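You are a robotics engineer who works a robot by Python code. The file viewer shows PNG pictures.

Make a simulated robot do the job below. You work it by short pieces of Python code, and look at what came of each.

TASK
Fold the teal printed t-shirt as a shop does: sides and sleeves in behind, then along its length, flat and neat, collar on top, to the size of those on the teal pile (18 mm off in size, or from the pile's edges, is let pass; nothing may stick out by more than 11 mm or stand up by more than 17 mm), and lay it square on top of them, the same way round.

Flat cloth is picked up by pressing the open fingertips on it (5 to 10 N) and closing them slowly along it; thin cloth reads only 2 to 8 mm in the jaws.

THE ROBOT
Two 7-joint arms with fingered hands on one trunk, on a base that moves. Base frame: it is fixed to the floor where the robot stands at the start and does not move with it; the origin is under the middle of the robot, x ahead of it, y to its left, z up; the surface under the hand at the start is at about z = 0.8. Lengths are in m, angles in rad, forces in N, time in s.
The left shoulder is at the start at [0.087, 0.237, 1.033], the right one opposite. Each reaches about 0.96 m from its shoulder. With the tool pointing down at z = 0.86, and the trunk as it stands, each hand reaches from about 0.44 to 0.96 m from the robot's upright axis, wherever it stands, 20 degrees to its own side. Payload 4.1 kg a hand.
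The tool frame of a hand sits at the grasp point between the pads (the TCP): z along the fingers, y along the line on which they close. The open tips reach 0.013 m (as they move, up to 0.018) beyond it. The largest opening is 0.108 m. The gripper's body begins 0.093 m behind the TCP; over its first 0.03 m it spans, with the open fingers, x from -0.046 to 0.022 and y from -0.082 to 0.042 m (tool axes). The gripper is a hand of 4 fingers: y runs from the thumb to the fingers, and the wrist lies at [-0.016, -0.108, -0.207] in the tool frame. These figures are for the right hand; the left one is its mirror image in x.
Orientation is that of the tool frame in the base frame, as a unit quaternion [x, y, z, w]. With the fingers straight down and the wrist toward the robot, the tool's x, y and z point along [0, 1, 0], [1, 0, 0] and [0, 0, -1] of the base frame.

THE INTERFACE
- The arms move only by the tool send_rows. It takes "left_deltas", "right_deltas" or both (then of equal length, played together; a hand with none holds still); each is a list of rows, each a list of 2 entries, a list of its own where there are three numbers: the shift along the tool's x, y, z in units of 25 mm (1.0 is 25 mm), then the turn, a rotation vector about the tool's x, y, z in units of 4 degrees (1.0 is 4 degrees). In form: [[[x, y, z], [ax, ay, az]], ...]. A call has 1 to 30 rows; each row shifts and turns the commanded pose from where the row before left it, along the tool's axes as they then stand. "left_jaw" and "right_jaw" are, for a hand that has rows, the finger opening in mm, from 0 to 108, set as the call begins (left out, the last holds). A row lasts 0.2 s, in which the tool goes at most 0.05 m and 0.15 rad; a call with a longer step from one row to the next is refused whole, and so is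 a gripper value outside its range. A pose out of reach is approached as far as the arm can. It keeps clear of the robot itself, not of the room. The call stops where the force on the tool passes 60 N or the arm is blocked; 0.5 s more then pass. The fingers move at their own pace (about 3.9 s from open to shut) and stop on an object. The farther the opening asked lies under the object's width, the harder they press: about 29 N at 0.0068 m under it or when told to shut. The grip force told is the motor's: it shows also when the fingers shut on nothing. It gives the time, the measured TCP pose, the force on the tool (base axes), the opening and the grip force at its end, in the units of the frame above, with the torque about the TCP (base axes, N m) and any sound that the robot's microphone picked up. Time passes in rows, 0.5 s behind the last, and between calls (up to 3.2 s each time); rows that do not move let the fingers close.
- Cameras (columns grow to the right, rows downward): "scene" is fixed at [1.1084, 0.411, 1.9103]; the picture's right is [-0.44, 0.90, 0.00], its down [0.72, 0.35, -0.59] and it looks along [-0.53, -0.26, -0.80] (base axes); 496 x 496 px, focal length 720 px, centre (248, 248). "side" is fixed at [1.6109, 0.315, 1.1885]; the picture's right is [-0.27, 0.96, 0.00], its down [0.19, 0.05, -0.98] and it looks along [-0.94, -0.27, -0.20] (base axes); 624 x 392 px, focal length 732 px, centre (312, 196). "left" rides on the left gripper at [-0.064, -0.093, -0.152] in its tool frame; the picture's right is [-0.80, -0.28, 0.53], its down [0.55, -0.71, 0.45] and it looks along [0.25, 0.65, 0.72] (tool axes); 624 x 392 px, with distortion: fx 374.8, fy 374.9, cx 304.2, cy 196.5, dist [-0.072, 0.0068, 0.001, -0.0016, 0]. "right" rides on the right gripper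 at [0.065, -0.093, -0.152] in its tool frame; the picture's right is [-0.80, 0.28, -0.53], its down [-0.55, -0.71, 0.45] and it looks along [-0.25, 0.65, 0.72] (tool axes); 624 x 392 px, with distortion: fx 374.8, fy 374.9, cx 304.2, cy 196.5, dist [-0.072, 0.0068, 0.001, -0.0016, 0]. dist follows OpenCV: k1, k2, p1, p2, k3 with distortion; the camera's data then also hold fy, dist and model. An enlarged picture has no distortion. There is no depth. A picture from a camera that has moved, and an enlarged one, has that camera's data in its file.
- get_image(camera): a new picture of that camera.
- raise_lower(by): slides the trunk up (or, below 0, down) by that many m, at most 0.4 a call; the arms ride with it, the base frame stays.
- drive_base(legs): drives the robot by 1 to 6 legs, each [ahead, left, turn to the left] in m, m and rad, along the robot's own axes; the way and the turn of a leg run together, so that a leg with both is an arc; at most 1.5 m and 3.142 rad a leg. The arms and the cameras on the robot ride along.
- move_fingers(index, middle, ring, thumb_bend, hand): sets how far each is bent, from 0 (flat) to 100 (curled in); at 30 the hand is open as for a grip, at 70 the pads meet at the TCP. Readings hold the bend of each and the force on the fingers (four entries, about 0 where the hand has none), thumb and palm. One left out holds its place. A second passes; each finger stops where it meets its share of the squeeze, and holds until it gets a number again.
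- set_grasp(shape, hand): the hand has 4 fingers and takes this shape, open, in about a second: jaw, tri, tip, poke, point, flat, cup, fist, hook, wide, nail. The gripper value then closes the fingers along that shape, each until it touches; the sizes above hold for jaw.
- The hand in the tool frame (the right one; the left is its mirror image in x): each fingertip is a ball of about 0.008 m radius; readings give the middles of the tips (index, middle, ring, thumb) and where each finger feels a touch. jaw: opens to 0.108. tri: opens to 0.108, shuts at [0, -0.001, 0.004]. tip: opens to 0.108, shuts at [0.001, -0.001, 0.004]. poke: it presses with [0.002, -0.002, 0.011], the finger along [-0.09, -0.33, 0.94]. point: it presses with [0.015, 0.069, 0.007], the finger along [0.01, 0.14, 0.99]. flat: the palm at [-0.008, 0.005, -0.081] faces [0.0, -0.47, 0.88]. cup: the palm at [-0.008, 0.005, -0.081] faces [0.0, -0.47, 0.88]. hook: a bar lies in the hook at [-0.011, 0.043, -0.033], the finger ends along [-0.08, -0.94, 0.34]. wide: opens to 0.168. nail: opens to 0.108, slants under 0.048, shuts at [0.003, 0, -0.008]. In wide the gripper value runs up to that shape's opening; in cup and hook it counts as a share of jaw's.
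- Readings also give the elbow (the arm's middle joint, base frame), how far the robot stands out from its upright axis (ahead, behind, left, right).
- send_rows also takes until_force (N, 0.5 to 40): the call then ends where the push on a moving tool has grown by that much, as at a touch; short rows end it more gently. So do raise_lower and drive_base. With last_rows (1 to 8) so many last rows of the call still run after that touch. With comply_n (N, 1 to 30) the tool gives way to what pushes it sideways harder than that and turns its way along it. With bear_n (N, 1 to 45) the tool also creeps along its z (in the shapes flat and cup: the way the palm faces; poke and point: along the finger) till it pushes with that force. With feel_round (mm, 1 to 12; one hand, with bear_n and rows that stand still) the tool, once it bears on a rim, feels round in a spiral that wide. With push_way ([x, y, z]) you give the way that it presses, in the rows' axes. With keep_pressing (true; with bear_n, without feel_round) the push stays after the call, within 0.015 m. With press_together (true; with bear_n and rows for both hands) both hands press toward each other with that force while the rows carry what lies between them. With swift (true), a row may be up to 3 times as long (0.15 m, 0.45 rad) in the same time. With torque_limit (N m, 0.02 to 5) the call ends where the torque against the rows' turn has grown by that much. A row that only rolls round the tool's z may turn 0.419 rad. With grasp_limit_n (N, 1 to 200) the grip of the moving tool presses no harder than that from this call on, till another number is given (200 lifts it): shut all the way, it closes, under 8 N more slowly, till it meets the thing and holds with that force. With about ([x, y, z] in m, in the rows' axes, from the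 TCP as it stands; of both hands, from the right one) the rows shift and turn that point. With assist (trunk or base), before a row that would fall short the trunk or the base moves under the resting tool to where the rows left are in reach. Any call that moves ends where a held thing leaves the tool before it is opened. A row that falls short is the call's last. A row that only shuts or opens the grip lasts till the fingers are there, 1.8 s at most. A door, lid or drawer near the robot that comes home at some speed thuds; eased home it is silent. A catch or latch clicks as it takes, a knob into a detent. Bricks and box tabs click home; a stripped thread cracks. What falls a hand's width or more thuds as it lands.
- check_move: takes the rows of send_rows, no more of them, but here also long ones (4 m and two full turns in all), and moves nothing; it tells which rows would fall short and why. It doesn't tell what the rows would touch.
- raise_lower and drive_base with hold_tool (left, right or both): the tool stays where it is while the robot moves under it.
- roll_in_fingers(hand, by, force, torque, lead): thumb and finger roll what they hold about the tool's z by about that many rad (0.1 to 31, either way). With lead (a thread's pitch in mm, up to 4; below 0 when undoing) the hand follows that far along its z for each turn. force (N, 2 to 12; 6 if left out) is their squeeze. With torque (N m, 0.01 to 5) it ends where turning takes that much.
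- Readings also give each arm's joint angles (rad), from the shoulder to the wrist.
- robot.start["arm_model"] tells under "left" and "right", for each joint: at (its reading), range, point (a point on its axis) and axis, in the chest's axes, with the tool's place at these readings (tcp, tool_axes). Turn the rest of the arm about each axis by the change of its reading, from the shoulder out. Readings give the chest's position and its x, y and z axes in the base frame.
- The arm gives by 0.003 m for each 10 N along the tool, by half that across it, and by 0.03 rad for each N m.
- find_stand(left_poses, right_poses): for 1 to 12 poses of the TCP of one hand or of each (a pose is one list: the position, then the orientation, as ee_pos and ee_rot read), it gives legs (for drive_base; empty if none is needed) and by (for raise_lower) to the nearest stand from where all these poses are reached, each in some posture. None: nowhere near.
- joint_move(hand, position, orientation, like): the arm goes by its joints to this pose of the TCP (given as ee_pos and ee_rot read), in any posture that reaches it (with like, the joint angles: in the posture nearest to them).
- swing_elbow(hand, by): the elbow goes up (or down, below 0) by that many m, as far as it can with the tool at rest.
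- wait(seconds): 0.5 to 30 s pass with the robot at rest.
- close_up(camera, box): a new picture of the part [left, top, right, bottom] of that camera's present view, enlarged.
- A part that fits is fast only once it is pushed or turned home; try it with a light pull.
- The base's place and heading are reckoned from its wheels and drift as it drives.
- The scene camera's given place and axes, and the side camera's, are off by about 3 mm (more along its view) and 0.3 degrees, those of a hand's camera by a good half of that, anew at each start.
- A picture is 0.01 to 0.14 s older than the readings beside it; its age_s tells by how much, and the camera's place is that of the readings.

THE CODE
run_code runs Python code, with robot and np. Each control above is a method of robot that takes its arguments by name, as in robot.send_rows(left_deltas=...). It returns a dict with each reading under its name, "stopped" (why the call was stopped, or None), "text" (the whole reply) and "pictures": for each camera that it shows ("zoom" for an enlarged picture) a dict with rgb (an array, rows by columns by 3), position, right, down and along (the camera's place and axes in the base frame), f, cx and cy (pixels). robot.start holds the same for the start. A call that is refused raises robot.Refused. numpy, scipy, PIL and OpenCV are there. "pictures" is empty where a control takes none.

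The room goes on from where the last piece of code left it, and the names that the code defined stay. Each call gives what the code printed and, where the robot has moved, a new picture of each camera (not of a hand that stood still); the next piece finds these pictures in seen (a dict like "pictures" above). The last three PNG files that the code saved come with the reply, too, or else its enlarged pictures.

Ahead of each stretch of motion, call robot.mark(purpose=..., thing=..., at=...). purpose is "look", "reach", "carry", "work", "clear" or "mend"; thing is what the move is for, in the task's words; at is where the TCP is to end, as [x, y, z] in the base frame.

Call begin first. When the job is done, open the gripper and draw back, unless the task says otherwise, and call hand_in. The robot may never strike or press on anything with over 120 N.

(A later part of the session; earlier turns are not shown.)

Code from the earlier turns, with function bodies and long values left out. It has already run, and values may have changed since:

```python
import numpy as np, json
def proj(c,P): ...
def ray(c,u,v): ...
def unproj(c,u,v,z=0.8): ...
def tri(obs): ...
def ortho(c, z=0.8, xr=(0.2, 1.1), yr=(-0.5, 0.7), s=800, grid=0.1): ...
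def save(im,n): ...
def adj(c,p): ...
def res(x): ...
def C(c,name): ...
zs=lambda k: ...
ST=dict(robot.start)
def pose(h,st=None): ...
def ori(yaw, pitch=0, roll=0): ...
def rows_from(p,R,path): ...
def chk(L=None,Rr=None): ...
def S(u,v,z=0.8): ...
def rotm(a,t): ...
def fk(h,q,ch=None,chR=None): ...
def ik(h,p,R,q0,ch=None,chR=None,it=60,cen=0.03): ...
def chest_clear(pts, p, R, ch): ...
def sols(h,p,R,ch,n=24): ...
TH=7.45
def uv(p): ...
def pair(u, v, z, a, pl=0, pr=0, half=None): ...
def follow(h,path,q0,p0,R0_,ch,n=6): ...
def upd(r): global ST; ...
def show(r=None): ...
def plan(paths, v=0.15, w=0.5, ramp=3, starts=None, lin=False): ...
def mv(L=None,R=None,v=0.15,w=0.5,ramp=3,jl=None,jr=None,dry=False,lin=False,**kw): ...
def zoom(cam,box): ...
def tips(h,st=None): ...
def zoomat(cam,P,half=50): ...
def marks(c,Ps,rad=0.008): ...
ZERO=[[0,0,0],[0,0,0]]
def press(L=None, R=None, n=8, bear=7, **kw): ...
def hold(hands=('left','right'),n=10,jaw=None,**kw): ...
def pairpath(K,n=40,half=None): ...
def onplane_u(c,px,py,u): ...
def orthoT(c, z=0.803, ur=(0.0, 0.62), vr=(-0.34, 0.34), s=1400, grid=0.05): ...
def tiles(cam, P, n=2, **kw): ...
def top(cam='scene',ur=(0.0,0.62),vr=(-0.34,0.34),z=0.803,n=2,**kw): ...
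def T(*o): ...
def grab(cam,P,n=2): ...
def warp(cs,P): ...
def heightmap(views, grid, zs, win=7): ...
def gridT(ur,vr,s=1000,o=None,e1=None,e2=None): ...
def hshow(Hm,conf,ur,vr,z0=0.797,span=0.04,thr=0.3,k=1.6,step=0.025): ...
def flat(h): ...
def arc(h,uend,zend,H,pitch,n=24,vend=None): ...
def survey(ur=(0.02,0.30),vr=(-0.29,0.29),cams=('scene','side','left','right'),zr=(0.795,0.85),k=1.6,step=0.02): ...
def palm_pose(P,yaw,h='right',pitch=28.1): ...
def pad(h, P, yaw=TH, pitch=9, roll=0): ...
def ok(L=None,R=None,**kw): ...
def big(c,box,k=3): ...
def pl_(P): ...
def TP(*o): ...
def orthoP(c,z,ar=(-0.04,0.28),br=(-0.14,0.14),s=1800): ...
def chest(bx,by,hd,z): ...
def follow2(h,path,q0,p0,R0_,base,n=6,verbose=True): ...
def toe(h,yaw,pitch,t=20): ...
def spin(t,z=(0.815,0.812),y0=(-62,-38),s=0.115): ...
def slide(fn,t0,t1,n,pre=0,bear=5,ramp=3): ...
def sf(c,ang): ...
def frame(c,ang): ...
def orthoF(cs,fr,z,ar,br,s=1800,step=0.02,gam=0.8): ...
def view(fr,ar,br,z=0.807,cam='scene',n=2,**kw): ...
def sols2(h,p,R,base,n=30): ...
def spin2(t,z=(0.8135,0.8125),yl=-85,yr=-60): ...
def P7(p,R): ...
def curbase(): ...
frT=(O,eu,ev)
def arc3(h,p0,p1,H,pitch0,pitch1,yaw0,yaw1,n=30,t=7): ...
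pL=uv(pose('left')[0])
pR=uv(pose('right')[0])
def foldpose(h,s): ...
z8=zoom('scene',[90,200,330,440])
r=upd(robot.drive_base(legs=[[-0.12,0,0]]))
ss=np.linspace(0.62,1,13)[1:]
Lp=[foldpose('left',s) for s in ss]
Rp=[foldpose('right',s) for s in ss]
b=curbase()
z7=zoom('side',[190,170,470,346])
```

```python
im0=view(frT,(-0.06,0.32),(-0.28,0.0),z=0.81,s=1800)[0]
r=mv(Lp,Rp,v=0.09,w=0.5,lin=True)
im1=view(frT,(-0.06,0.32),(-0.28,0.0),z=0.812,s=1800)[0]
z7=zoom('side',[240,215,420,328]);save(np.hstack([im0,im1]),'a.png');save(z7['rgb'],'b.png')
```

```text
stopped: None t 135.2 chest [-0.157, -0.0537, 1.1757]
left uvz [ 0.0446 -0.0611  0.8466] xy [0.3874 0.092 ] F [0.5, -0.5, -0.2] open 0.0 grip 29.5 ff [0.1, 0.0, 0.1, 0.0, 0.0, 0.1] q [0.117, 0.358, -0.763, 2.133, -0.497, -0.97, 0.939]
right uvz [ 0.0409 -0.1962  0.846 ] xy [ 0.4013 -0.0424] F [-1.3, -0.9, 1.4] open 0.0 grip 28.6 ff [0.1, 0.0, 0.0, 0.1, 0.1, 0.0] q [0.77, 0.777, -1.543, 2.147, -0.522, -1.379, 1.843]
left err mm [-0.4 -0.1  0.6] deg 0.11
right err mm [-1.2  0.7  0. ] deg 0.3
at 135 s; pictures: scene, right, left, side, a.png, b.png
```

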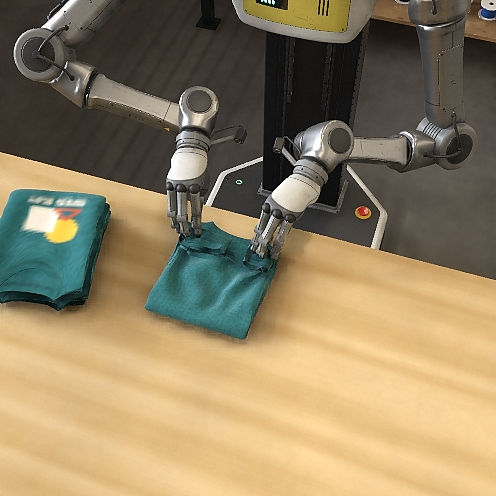

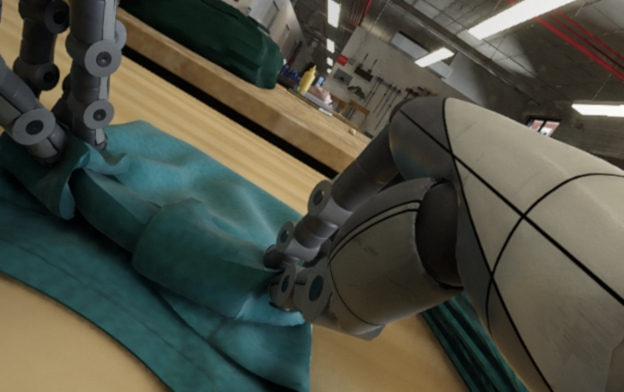

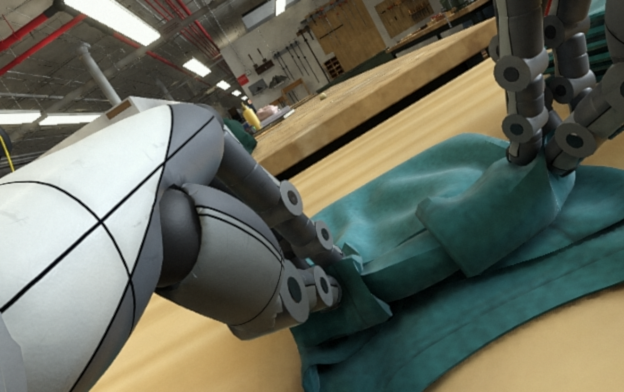

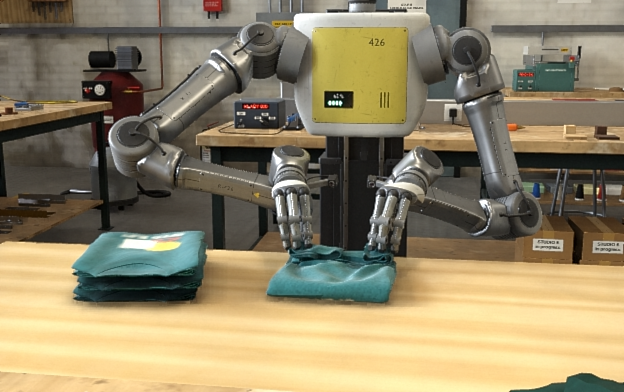

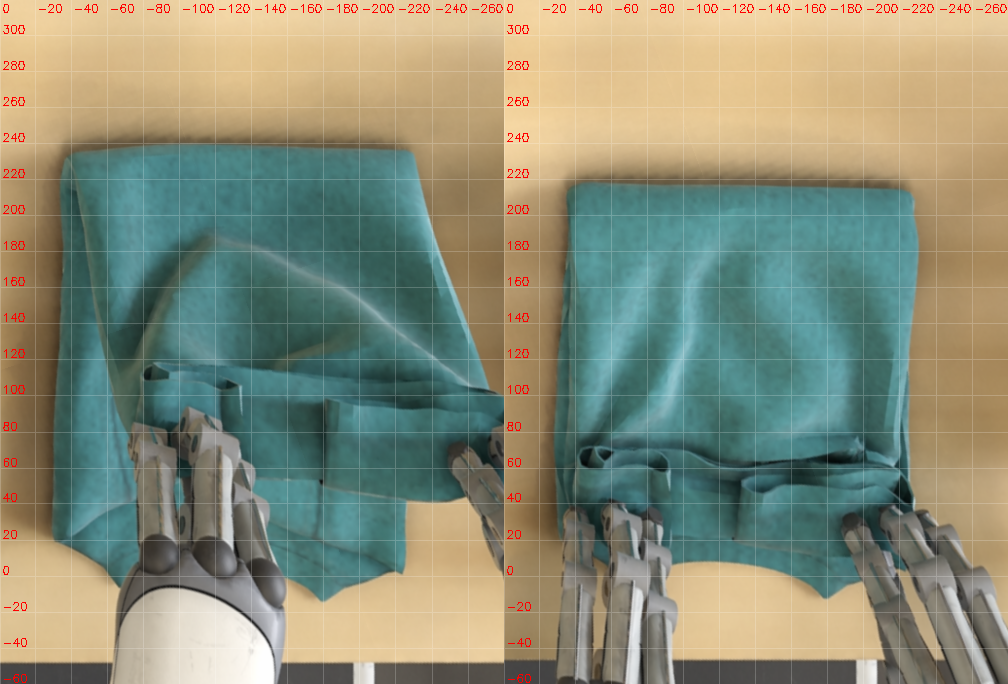

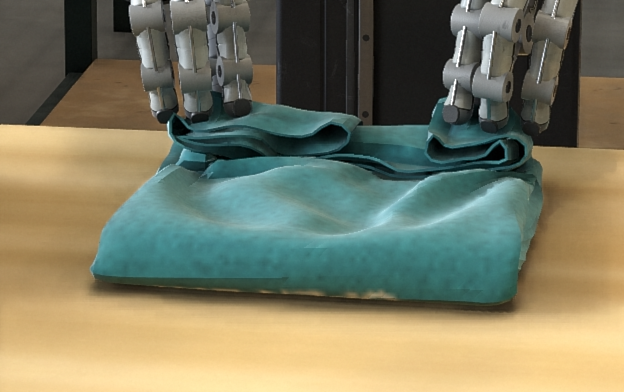

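```python
def fp(h,u,z,pitch,k=1):
    v={'left':-0.0625,'right':-0.1985}[h];du={'left':0.0015,'right':-0.0015}[h];y={'left':TH-8,'right':TH+5}[h]
    return S(u+du,v-0.004*(1-k),z),toe(h,y,pitch,7)
K=[(0.075,0.905,30,1),(0.135,0.962,22,.7),(0.21,0.986,14,.3),(0.265,0.978,10,0)]
Lp=[fp('left',*k) for k in K];Rp=[fp('right',*k) for k in K]
if ok(Lp,Rp,v=0.12,w=0.5):
    robot.mark(purpose='mend',thing='teal t-shirt, re-form the cross fold 2 cm farther out',at=list(map(float,fp('left',0.079,0.846,35)[0])))
    r=mv(Lp,Rp,v=0.12,w=0.5)
    z7=zoom('side',[220,180,440,318]);save(view(frT,(-0.06,0.32),(-0.28,0.0),z=0.81,s=1800)[0],'a.png');save(z7['rgb'],'b.png')
```

```text
15 rows; every row is in reach
stopped: None t 138.9 chest [-0.1544, -0.0533, 1.1755]
left uvz [ 0.2663 -0.0659  0.9776] xy [0.6079 0.116 ] F [-0.7, -0.1, -3.2] open 0.0 grip 29.0 ff [0.0, 0.0, 0.1, 0.0, 0.0, 0.1] q [0.918, 0.332, -0.504, 1.597, 0.396, -1.417, 0.7]
right uvz [ 0.2635 -0.2026  0.9793] xy [ 0.6228 -0.0199] F [-0.4, 0.4, -0.5] open 0.0 grip 29.4 ff [0.1, 0.1, 0.0, 0.0, 0.0, 0.0] q [1.299, 0.764, -1.281, 1.691, 0.691, -1.068, 1.36]
left err mm [-0.3  0.6 -0.4] deg 0.13
right err mm [-0.  -0.1  1.3] deg 0.27
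at 140 s; pictures: scene, right, left, side, a.png, b.png
```

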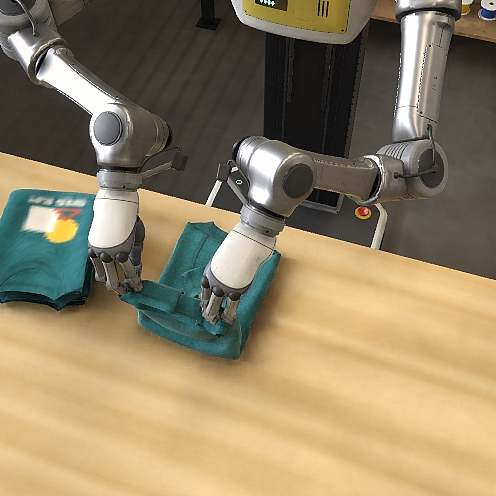

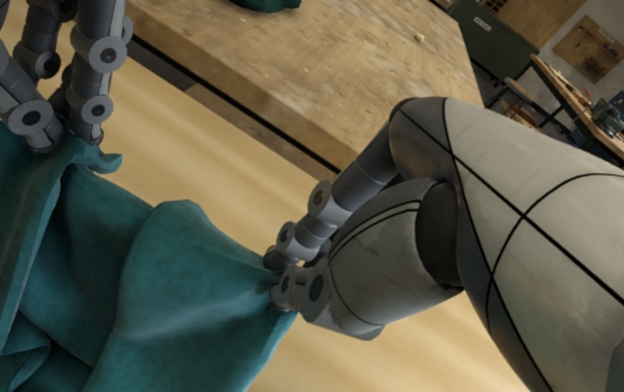

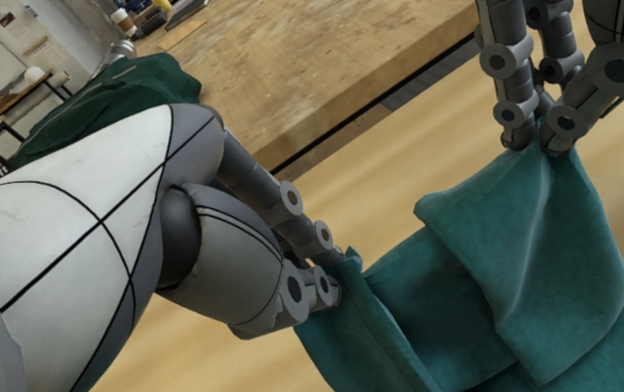

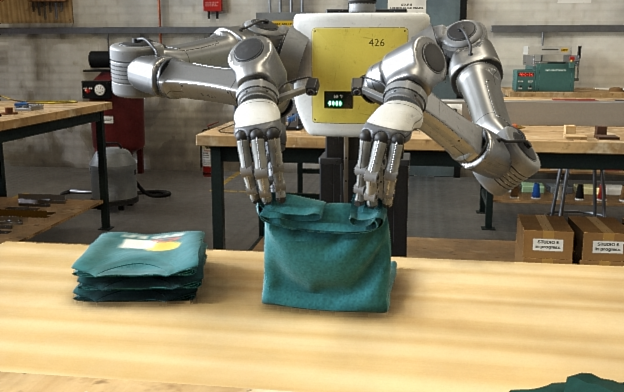

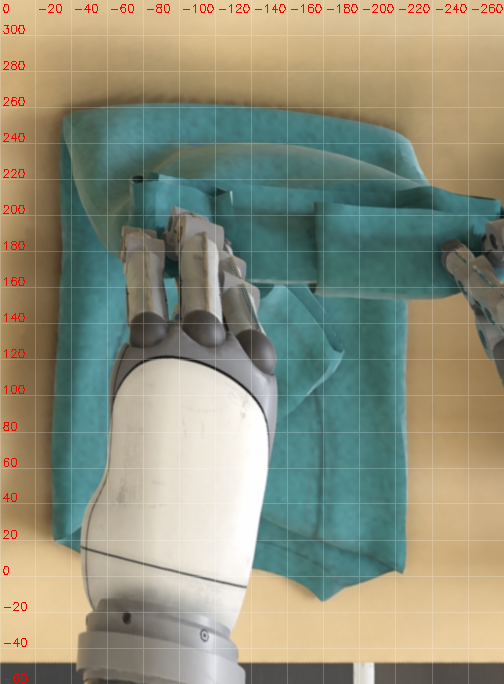

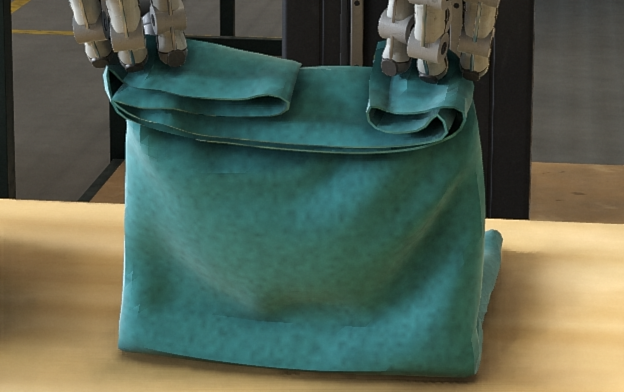

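```python
K=[(0.215,0.965,15,.3),(0.158,0.934,23,.7),(0.11,0.886,31,1),(0.080,0.848,35,1)]
Lp=[fp('left',*k) for k in K];Rp=[fp('right',*k) for k in K]
if ok(Lp,Rp,v=0.1,w=0.5):
    r=mv(Lp,Rp,v=0.1,w=0.5)
    z7=zoom('side',[240,215,420,328]);save(view(frT,(-0.06,0.32),(-0.28,0.0),z=0.812,s=1800)[0],'a.png');save(z7['rgb'],'b.png')
```

```text
15 rows; every row is in reach
stopped: None t 143.2 chest [-0.1567, -0.0537, 1.1762]
left uvz [ 0.0814 -0.0625  0.8482] xy [0.4241 0.0954] F [-1.7, -0.6, -0.2] open 0.0 grip 29.1 ff [0.0, 0.1, 0.0, 0.1, 0.1, 0.0] q [0.185, 0.335, -0.714, 2.058, -0.415, -0.946, 0.895]
right uvz [ 0.0777 -0.1994  0.8475] xy [ 0.4382 -0.0408] F [-0.1, 0.8, -0.5] open 0.0 grip 28.6 ff [0.1, 0.0, 0.0, 0.0, 0.0, 0.1] q [0.773, 0.775, -1.471, 2.066, -0.48, -1.283, 1.822]
left err mm [-0.1  0.   0.2] deg 0.44
right err mm [-0.7 -1.  -0.5] deg 0.08
at 143 s; pictures: scene, right, left, side, a.png, b.png
```

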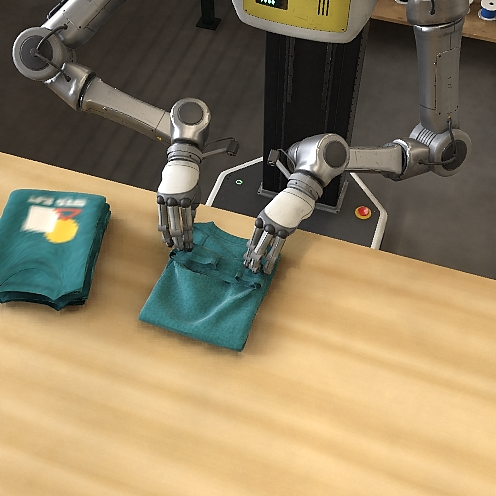

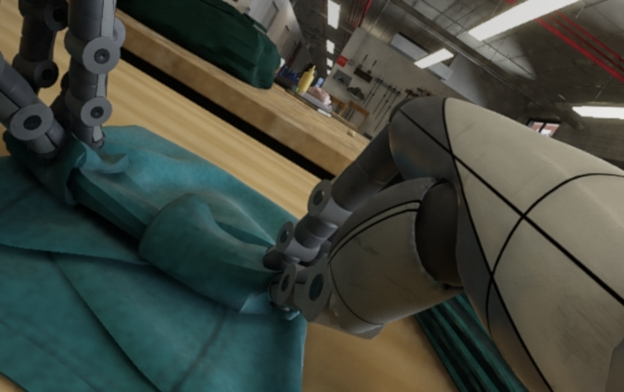

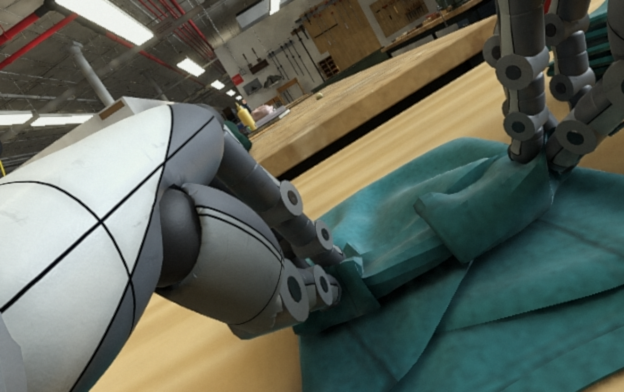

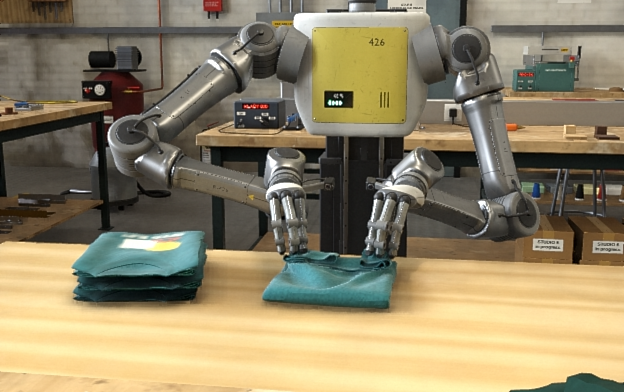

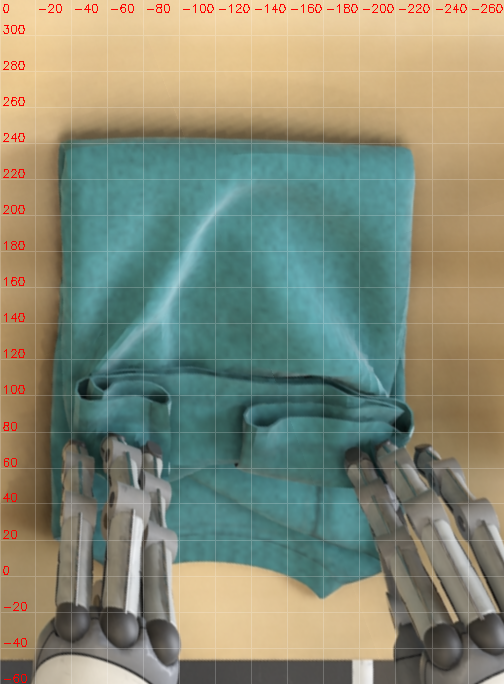

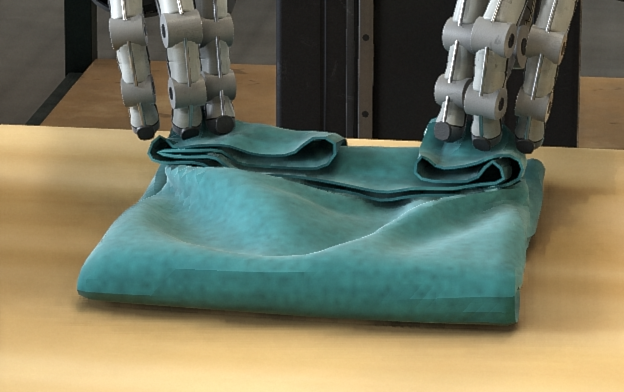

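```python
robot.mark(purpose='work',thing='teal t-shirt, set the hem down',at=list(map(float,fp('left',0.068,0.843,35)[0])))
r=mv([fp('left',0.068,0.843,35)],[fp('right',0.068,0.843,35)],v=0.04,ramp=1)
def withpre(L,R,pre,post=0,v=0.08,w=0.35,ramp=2,**kw):
    pl=plan({'left':L,'right':R},v,w,ramp);rows={h+'_deltas':[ZERO]*pre+rows_from(*pose(h),pl[h])+[ZERO]*post for h in pl}
    c=robot.check_move(**rows)['text']
    if 'every row' not in c: print(c);return None
    r=upd(robot.send_rows(**rows,**kw));show(r)
    for h in pl: print(h,'err mm',np.round((pose(h)[0]-pl[h][-1][0])*1000,1),len(rows[h+'_deltas']),'rows')
    return r
def fq(h,u,z,pitch):
    return S(u,{'left':-0.066,'right':-0.195}[h],z),toe(h,TH+{'left':-13,'right':11}[h],pitch,7)
robot.mark(purpose='clear',thing='teal t-shirt, let go of the hem',at=list(map(float,fq('left',0.075,0.868,0)[0])))
r=withpre([fq('left',0.072,0.868,0)],[fq('right',0.072,0.868,0)],pre=4,post=2,left_jaw=96,right_jaw=96)
z7=zoom('side',[240,205,420,318]);zl=zoom('left',[250,100,624,335]);zr=zoom('right',[0,100,374,335])
save(view(frT,(-0.06,0.32),(-0.28,0.0),z=0.82,s=1800)[0],'a.png');save(z7['rgb'],'b.png');save(np.vstack([zl['rgb'],zr['rgb']]),'c.png')
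```

```text
stopped: None t 144.4 chest [-0.1566, -0.0536, 1.1762]
left uvz [ 0.0699 -0.063   0.8428] xy [0.4128 0.0934] F [-1.0, 0.2, 0.0] open 0.0 grip 28.5 ff [0.0, 0.0, 0.0, 0.0, 0.0, 0.0] q [0.148, 0.335, -0.719, 2.068, -0.443, -0.915, 0.901]
right uvz [ 0.068  -0.1983  0.8437] xy [ 0.4284 -0.041 ] F [0.1, 0.8, -1.7] open 0.0 grip 28.9 ff [0.0, 0.0, 0.0, 0.0, 0.1, 0.1] q [0.756, 0.77, -1.477, 2.079, -0.501, -1.3, 1.819]
left err mm [ 0.5 -0.4 -0.2] deg 0.41
right err mm [1.4 0.4 0.7] deg 0.08
stopped: None t 149.1 chest [-0.1557, -0.0535, 1.1758]
left uvz [ 0.0724 -0.0659  0.8682] xy [0.4156 0.0908] F [-0.6, -1.9, -2.7] open 0.097 grip 0.1 ff [0.0, 0.0, 0.1, 0.1, 0.0, 0.1] q [0.539, 0.368, -0.623, 2.11, 0.346, -1.653, 0.782]
right uvz [ 0.0714 -0.195   0.8676] xy [ 0.4314 -0.0373] F [-0.9, -0.8, -1.1] open 0.097 grip 0.0 ff [0.1, 0.0, 0.0, 0.0, 0.0, 0.0] q [1.084, 0.855, -1.381, 2.164, 0.548, -1.229, 1.548]
left err mm [0.4 0.1 0.2] 17 rows
right err mm [-0.6 -0.1 -0.4] 17 rows
at 149 s; pictures: scene, right, left, side, a.png, b.png, c.png
```

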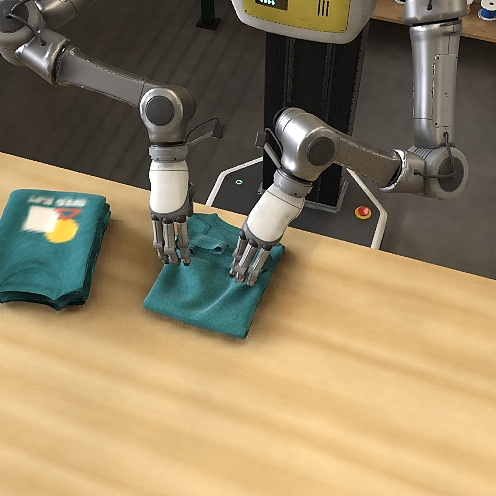

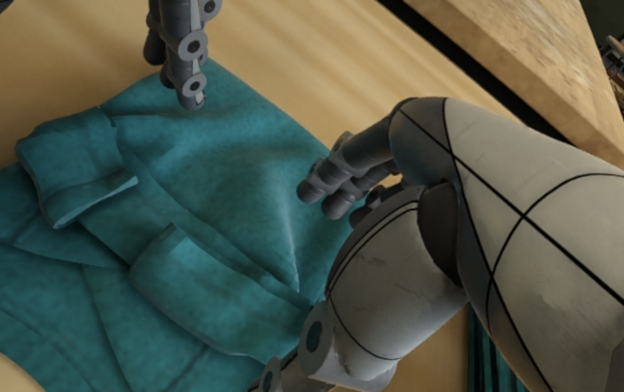

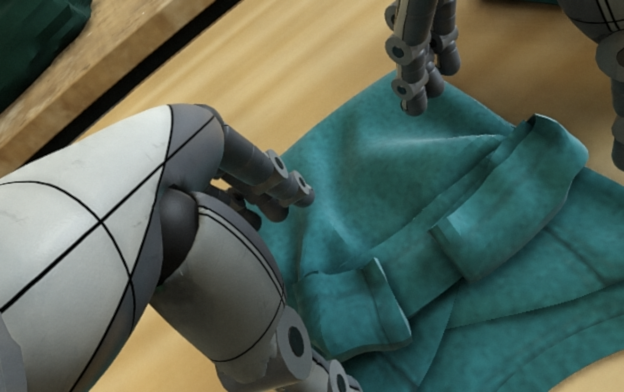

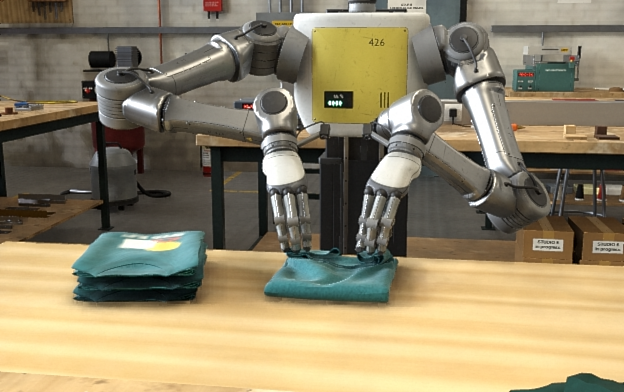

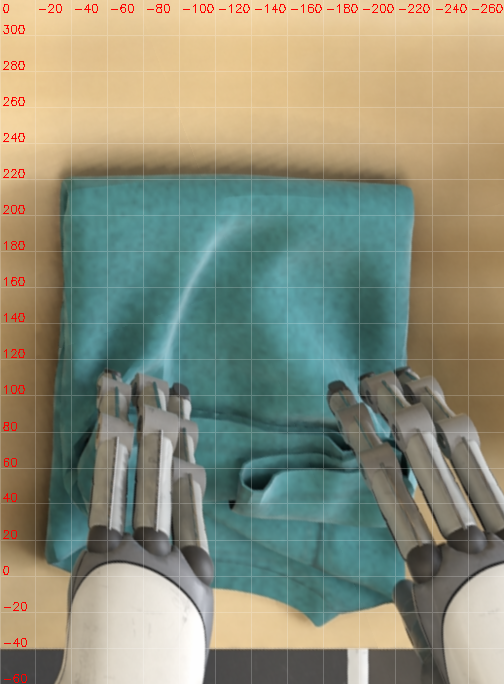

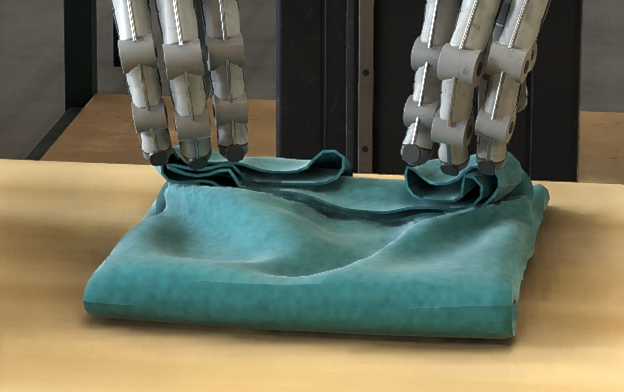

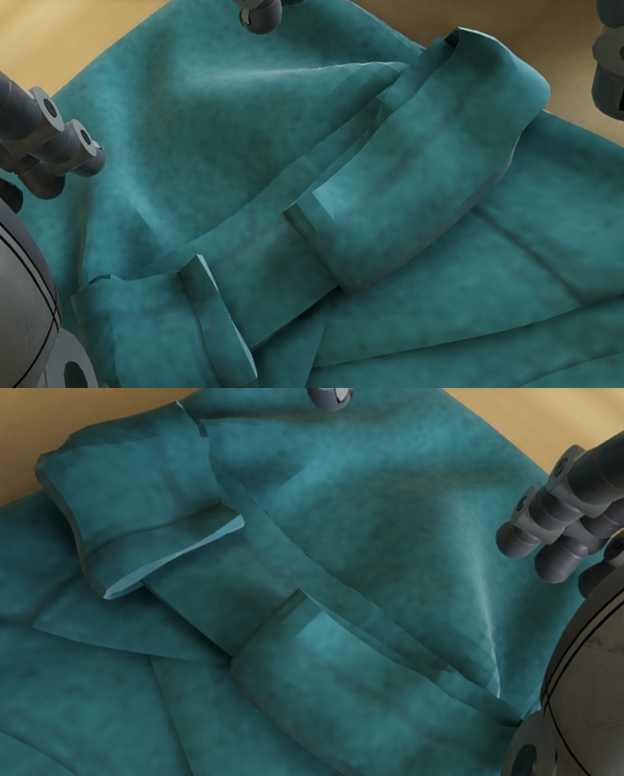

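```python
def survey2(fr,ar,br,zr,cams=('scene','side','left','right'),k=3.2,step=0.01,z0=0.797,span=0.05,win=4,thr=0.3):
    o,a,b=fr;box=[o+x*a+y*b+[0,0,zz] for x in ar for y in br for zz in zr]
    V=[grab(c,box,{'side':2,'scene':2}.get(c,2)) for c in cams]
    Hm,conf,sc=heightmap(V,gridT(ar,br,1000,o,a,b),np.arange(*zr,0.001),win=win)
    return hshow(Hm,conf,ar,br,z0=z0,span=span,k=k,step=step,thr=thr),Hm,conf,V
im,Hm,conf,V=survey2(frT,(-0.05,0.24),(-0.25,-0.01),(0.796,0.856));save(im,'a.png')
save(np.hstack([orthoF(V[i],frT,0.83,(-0.05,0.14),(-0.25,-0.01),s=2000)[0] for i in(2,3)]),'b.png')
zs1=zoom('side',[270,232,345,279]);zs2=zoom('side',[335,232,410,279]);save(np.vstack([zs1['rgb'],zs2['rgb']]),'c.png')
for h in('left','right'): print(np.array([uv(p) for p in tips(h)]))
```

```text
[[ 0.1243 -0.0876  0.8644]
 [ 0.1284 -0.0691  0.8638]
 [ 0.1338 -0.0523  0.8653]
 [ 0.0197 -0.0474  0.8655]]
[[ 0.1236 -0.175   0.8639]
 [ 0.1283 -0.1923  0.8627]
 [ 0.1311 -0.2111  0.8636]
 [ 0.0181 -0.212   0.8634]]
at 149 s; pictures: a.png, b.png, c.png
```

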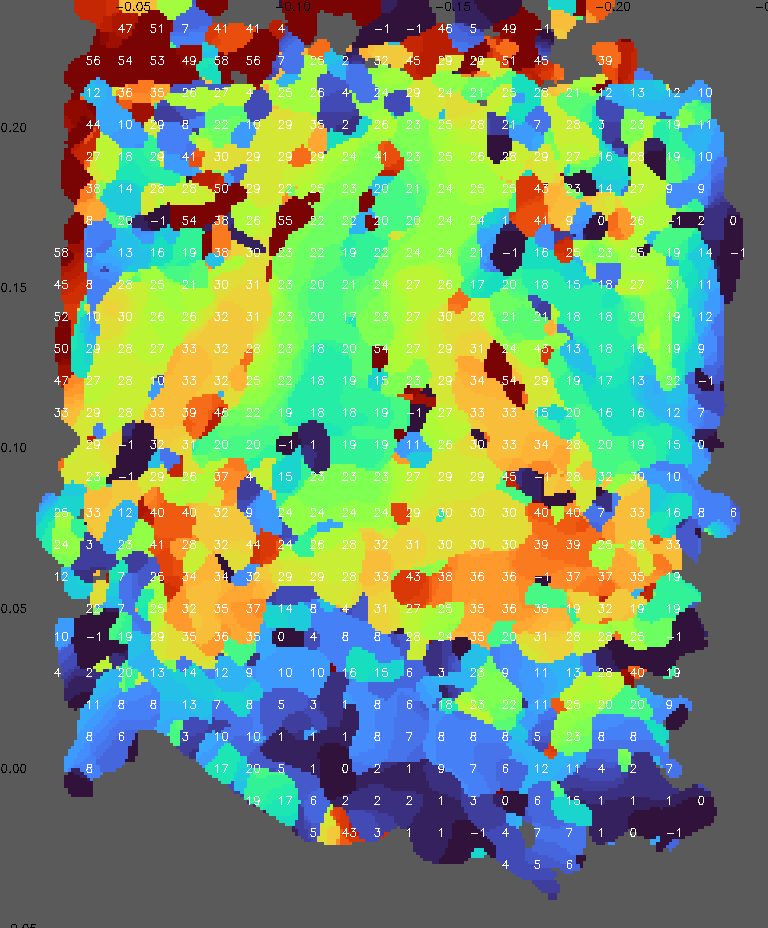

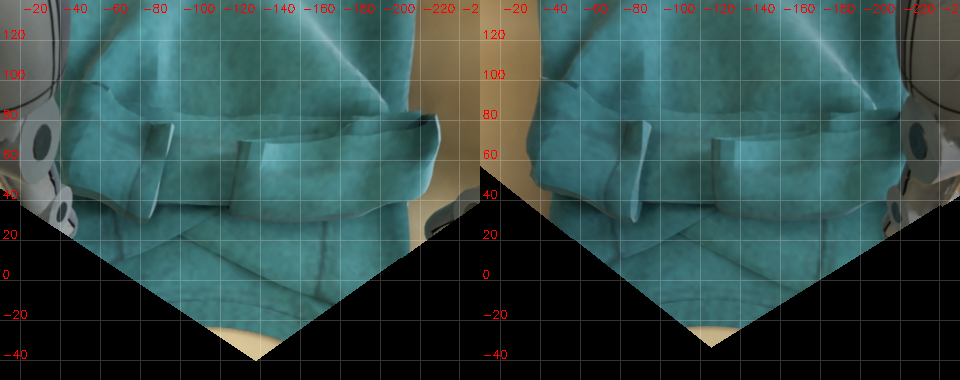

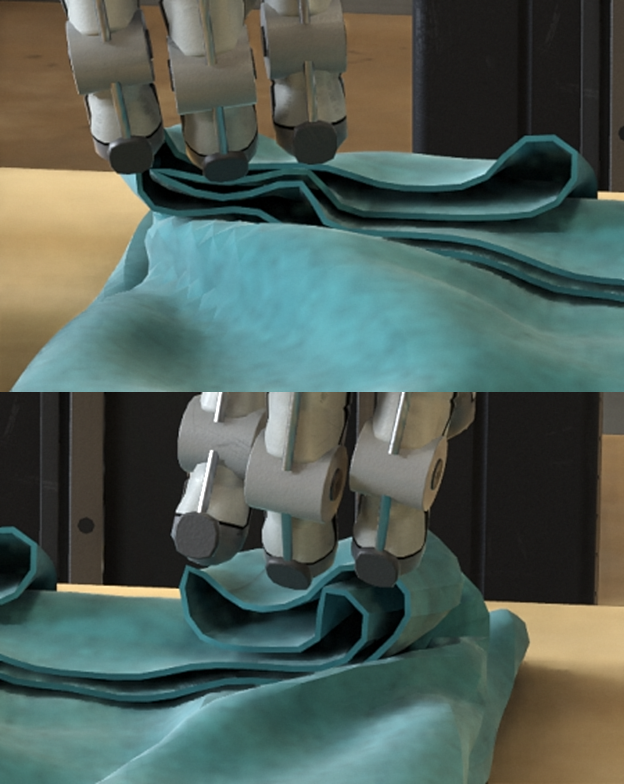

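```python
import inspect
show()
for c in ['scene','side','left','right']:
    pass
```

```text
stopped: None t 149.1 chest [-0.1557, -0.0535, 1.1758]
left uvz [ 0.0724 -0.0659  0.8682] xy [0.4156 0.0908] F [-0.6, -1.9, -2.7] open 0.097 grip 0.1 ff [0.0, 0.0, 0.1, 0.1, 0.0, 0.1] q [0.539, 0.368, -0.623, 2.11, 0.346, -1.653, 0.782]
right uvz [ 0.0714 -0.195   0.8676] xy [ 0.4314 -0.0373] F [-0.9, -0.8, -1.1] open 0.097 grip 0.0 ff [0.1, 0.0, 0.0, 0.0, 0.0, 0.0] q [1.084, 0.855, -1.381, 2.164, 0.548, -1.229, 1.548]
at 149 s; pictures: none, as the robot has not moved
```

```python
ims=[robot.get_image(camera=c)['pictures'][c]['rgb'] for c in ['left','right']]
from PIL import Image
Image.fromarray(np.vstack(ims)).save('hands.png')
z1=zoomat('scene',S(0.09,-0.13,0.81),70); save(z1['rgb'],'z1.png') if isinstance(z1,dict) else None
z2=zoomat('side',S(0.09,-0.13,0.83),70); save(z2['rgb'],'z2.png') if isinstance(z2,dict) else None
```

```text
at 149 s; pictures: hands.png, z1.png, z2.png
```

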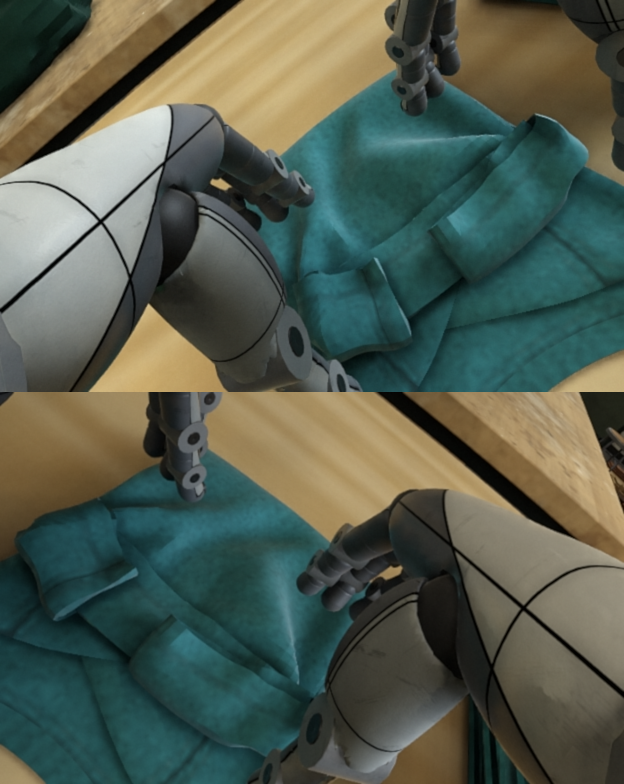

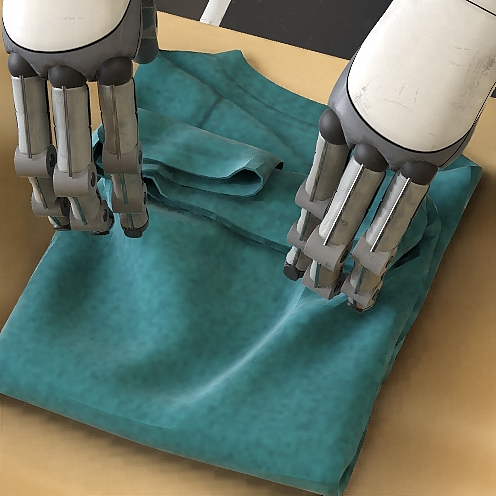

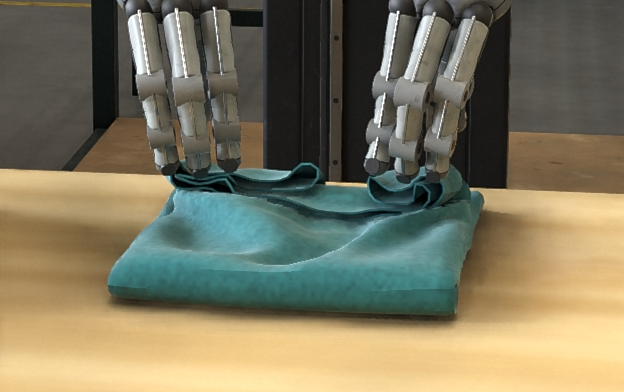

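```python
OFF={h:pose(h)[1].inv().apply(np.array(tips(h))-pose(h)[0]) for h in('left','right')}
print(OFF)
def ft(h,u,z,pitch,v=None,t=9,dy=None):
    v={'left':-0.067,'right':-0.192}[h] if v is None else v
    Rr=toe(h,TH+({'left':-10,'right':10}[h] if dy is None else dy),pitch,t)
    return S(u,v,z)-Rr.apply(OFF[h][1]),Rr
for p in(-20,-30,-40):
    for h in('left','right'):
        P,Rr=ft(h,0.105,0.826,p);print(p,h,[np.round(np.r_[uv(P+Rr.apply(o))[:2],(P+Rr.apply(o))[2]],3).tolist() for o in OFF[h]])
    K=[(0.115,0.845,p*0.7),(0.105,0.826,p),(0.07,0.83,p),(0.05,0.855,p),(0.02,0.86,p),(-0.01,0.84,p)]
    ok([ft('left',*k) for k in K],[ft('right',*k) for k in K],v=0.08)
im,Hm,conf,V=survey2(frT,(-0.05,0.23),(-0.25,-0.01),(0.795,0.85))
save(im,'h.png')
```

```text
{'left': array([[-0.0087,  0.0555,  0.0051],
       [ 0.0101,  0.0553,  0.0034],
       [ 0.0274,  0.0567, -0.0002],
       [ 0.0064, -0.0555,  0.0018]]), 'right': array([[ 0.0091,  0.055 ,  0.0048],
       [-0.0088,  0.0563,  0.0038],
       [-0.0275,  0.0555,  0.0007],
       [-0.0069, -0.0556,  0.0034]])}
-20 left [[0.102, -0.086, 0.827], [0.105, -0.067, 0.826], [0.11, -0.05, 0.826], [0.003, -0.052, 0.866]]
-20 right [[0.101, -0.175, 0.828], [0.105, -0.192, 0.826], [0.108, -0.211, 0.826], [0.001, -0.208, 0.865]]
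16 rows; every row is in reach
-30 left [[0.103, -0.086, 0.827], [0.105, -0.067, 0.826], [0.11, -0.05, 0.826], [0.011, -0.054, 0.883]]
-30 right [[0.102, -0.174, 0.828], [0.105, -0.192, 0.826], [0.108, -0.211, 0.827], [0.01, -0.207, 0.883]]
17 rows; every row is in reach
-40 left [[0.103, -0.086, 0.827], [0.105, -0.067, 0.826], [0.11, -0.05, 0.826], [0.022, -0.056, 0.899]]
-40 right [[0.102, -0.174, 0.828], [0.105, -0.192, 0.826], [0.108, -0.211, 0.827], [0.021, -0.205, 0.898]]
19 rows; every row is in reach
at 149 s; pictures: scene, side, h.png
```

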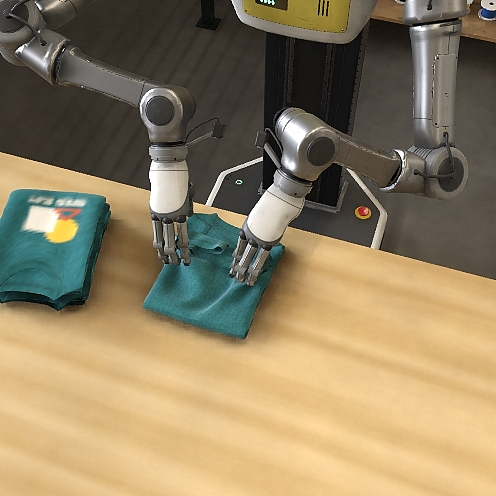

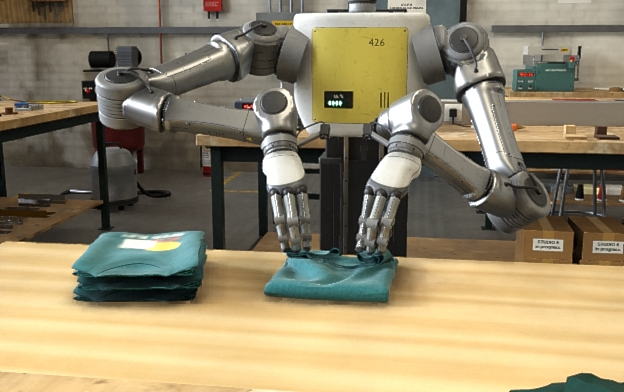

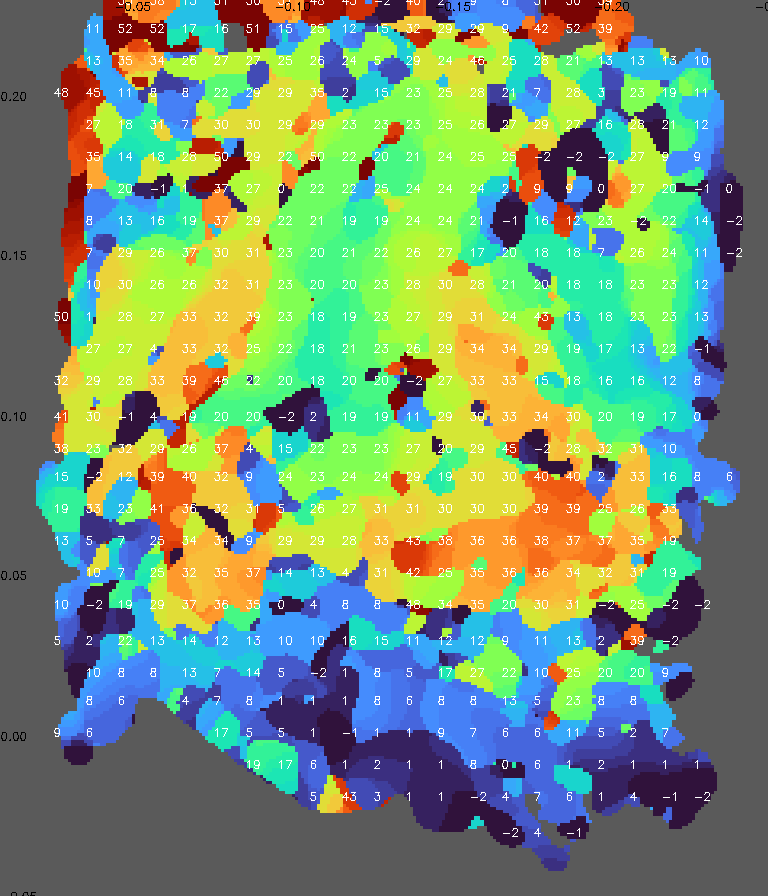

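```python
KL=[(0.122,0.842,-26),(0.113,0.827,-35),(0.092,0.825,-35)]
KR=[(0.118,0.842,-26),(0.107,0.826,-35),(0.085,0.824,-35)]
L=[ft('left',*k) for k in KL];Rk=[ft('right',*k) for k in KR]
if ok(L,Rk,v=0.08):
    robot.mark(purpose='mend',thing='turned-back hem of the teal t-shirt',at=L[-1][0].round(3).tolist())
    mv(L,Rk,v=0.08)
    for h in('left','right'): print(h,[np.round(np.r_[uv(p)[:2],p[2]],3).tolist() for p in tips(h)])
    save(zoomat('scene',S(0.09,-0.13,0.81),70)['rgb'],'z1.png');save(zoomat('side',S(0.09,-0.13,0.83),55)['rgb'],'z2.png')
```

```text
11 rows; every row is in reach
stopped: None t 151.8 chest [-0.1548, -0.0531, 1.1755]
left uvz [ 0.0484 -0.0686  0.8612] xy [0.3922 0.0851] F [3.2, 0.8, -3.9] open 0.097 grip 0.0 ff [0.1, 0.0, 0.0, 0.0, 0.0, 0.0] q [0.862, 0.506, -0.75, 1.845, 1.079, -1.838, 1.101]
right uvz [ 0.0419 -0.1907  0.8608] xy [ 0.4016 -0.0369] F [1.6, 0.9, 0.4] open 0.097 grip 0.0 ff [0.0, 0.0, 0.0, 0.1, 0.0, 0.1] q [1.251, 0.763, -1.319, 1.897, 1.388, -1.328, 1.295]
left err mm [-0.2  0.4  0.4] deg 0.13
right err mm [0.7 0.9 0.3] deg 0.19
left [[0.09, -0.085, 0.826], [0.092, -0.068, 0.825], [0.097, -0.049, 0.825], [0.003, -0.055, 0.891]]
right [[0.083, -0.174, 0.827], [0.086, -0.191, 0.824], [0.089, -0.21, 0.825], [-0.004, -0.205, 0.889]]
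at 152 s; pictures: scene, right, left, side, z1.png, z2.png
```

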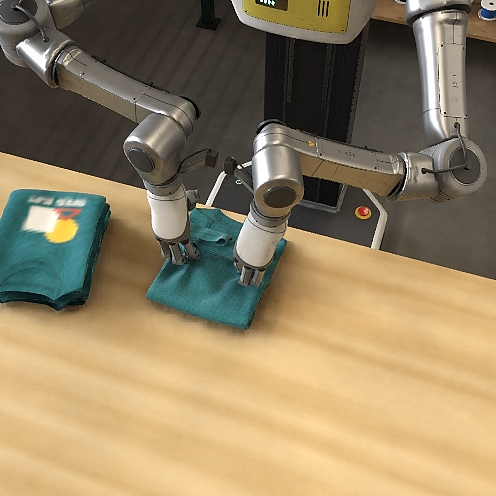

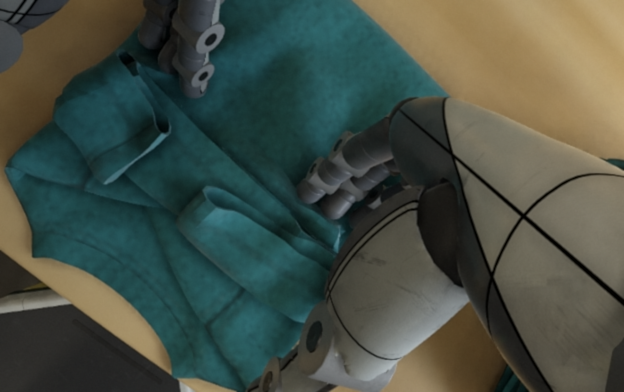

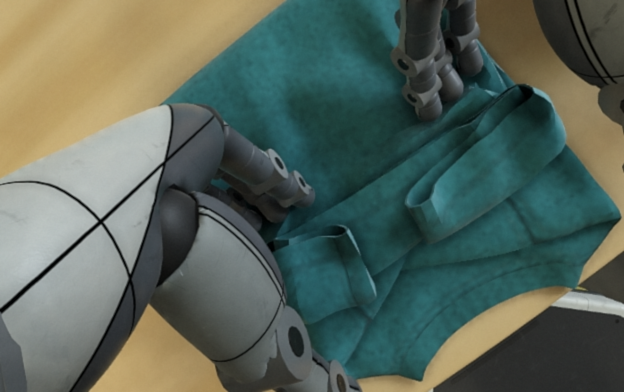

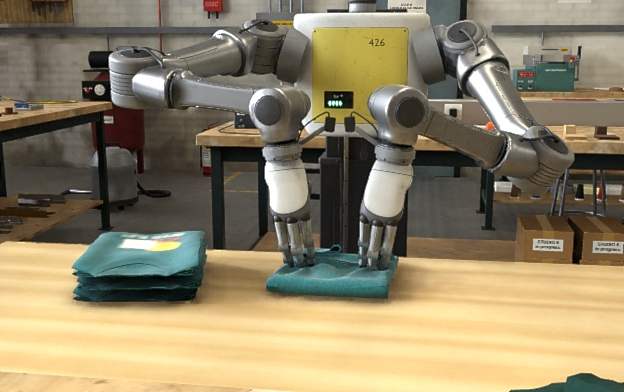

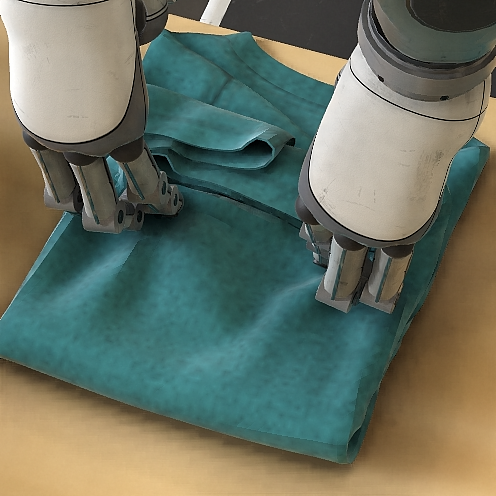

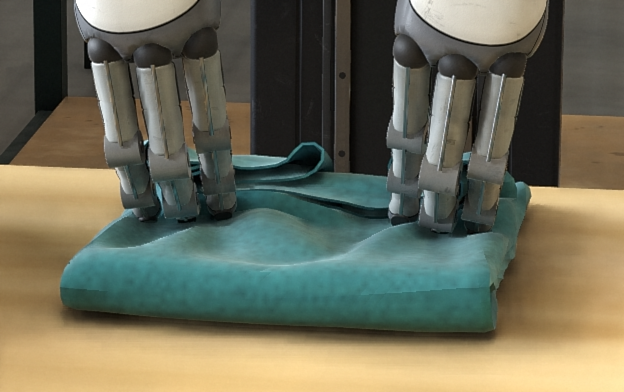

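```python
outs=[]
for cam,z in(('scene',0.81),('left',0.803),('right',0.803),('left',0.83),('right',0.83)):
    o_,m_=view(frT,(-0.08,0.24),(-0.26,0.0),z=z,cam=cam,s=2000);outs.append(o_)
save(np.hstack(outs[:3]),'a.png');save(np.hstack(outs[3:]),'b.png')
im,Hm,conf,V=survey2(frT,(-0.05,0.22),(-0.25,-0.01),(0.795,0.85))
save(im,'h.png')
```

```text
at 152 s; pictures: a.png, b.png, h.png
```

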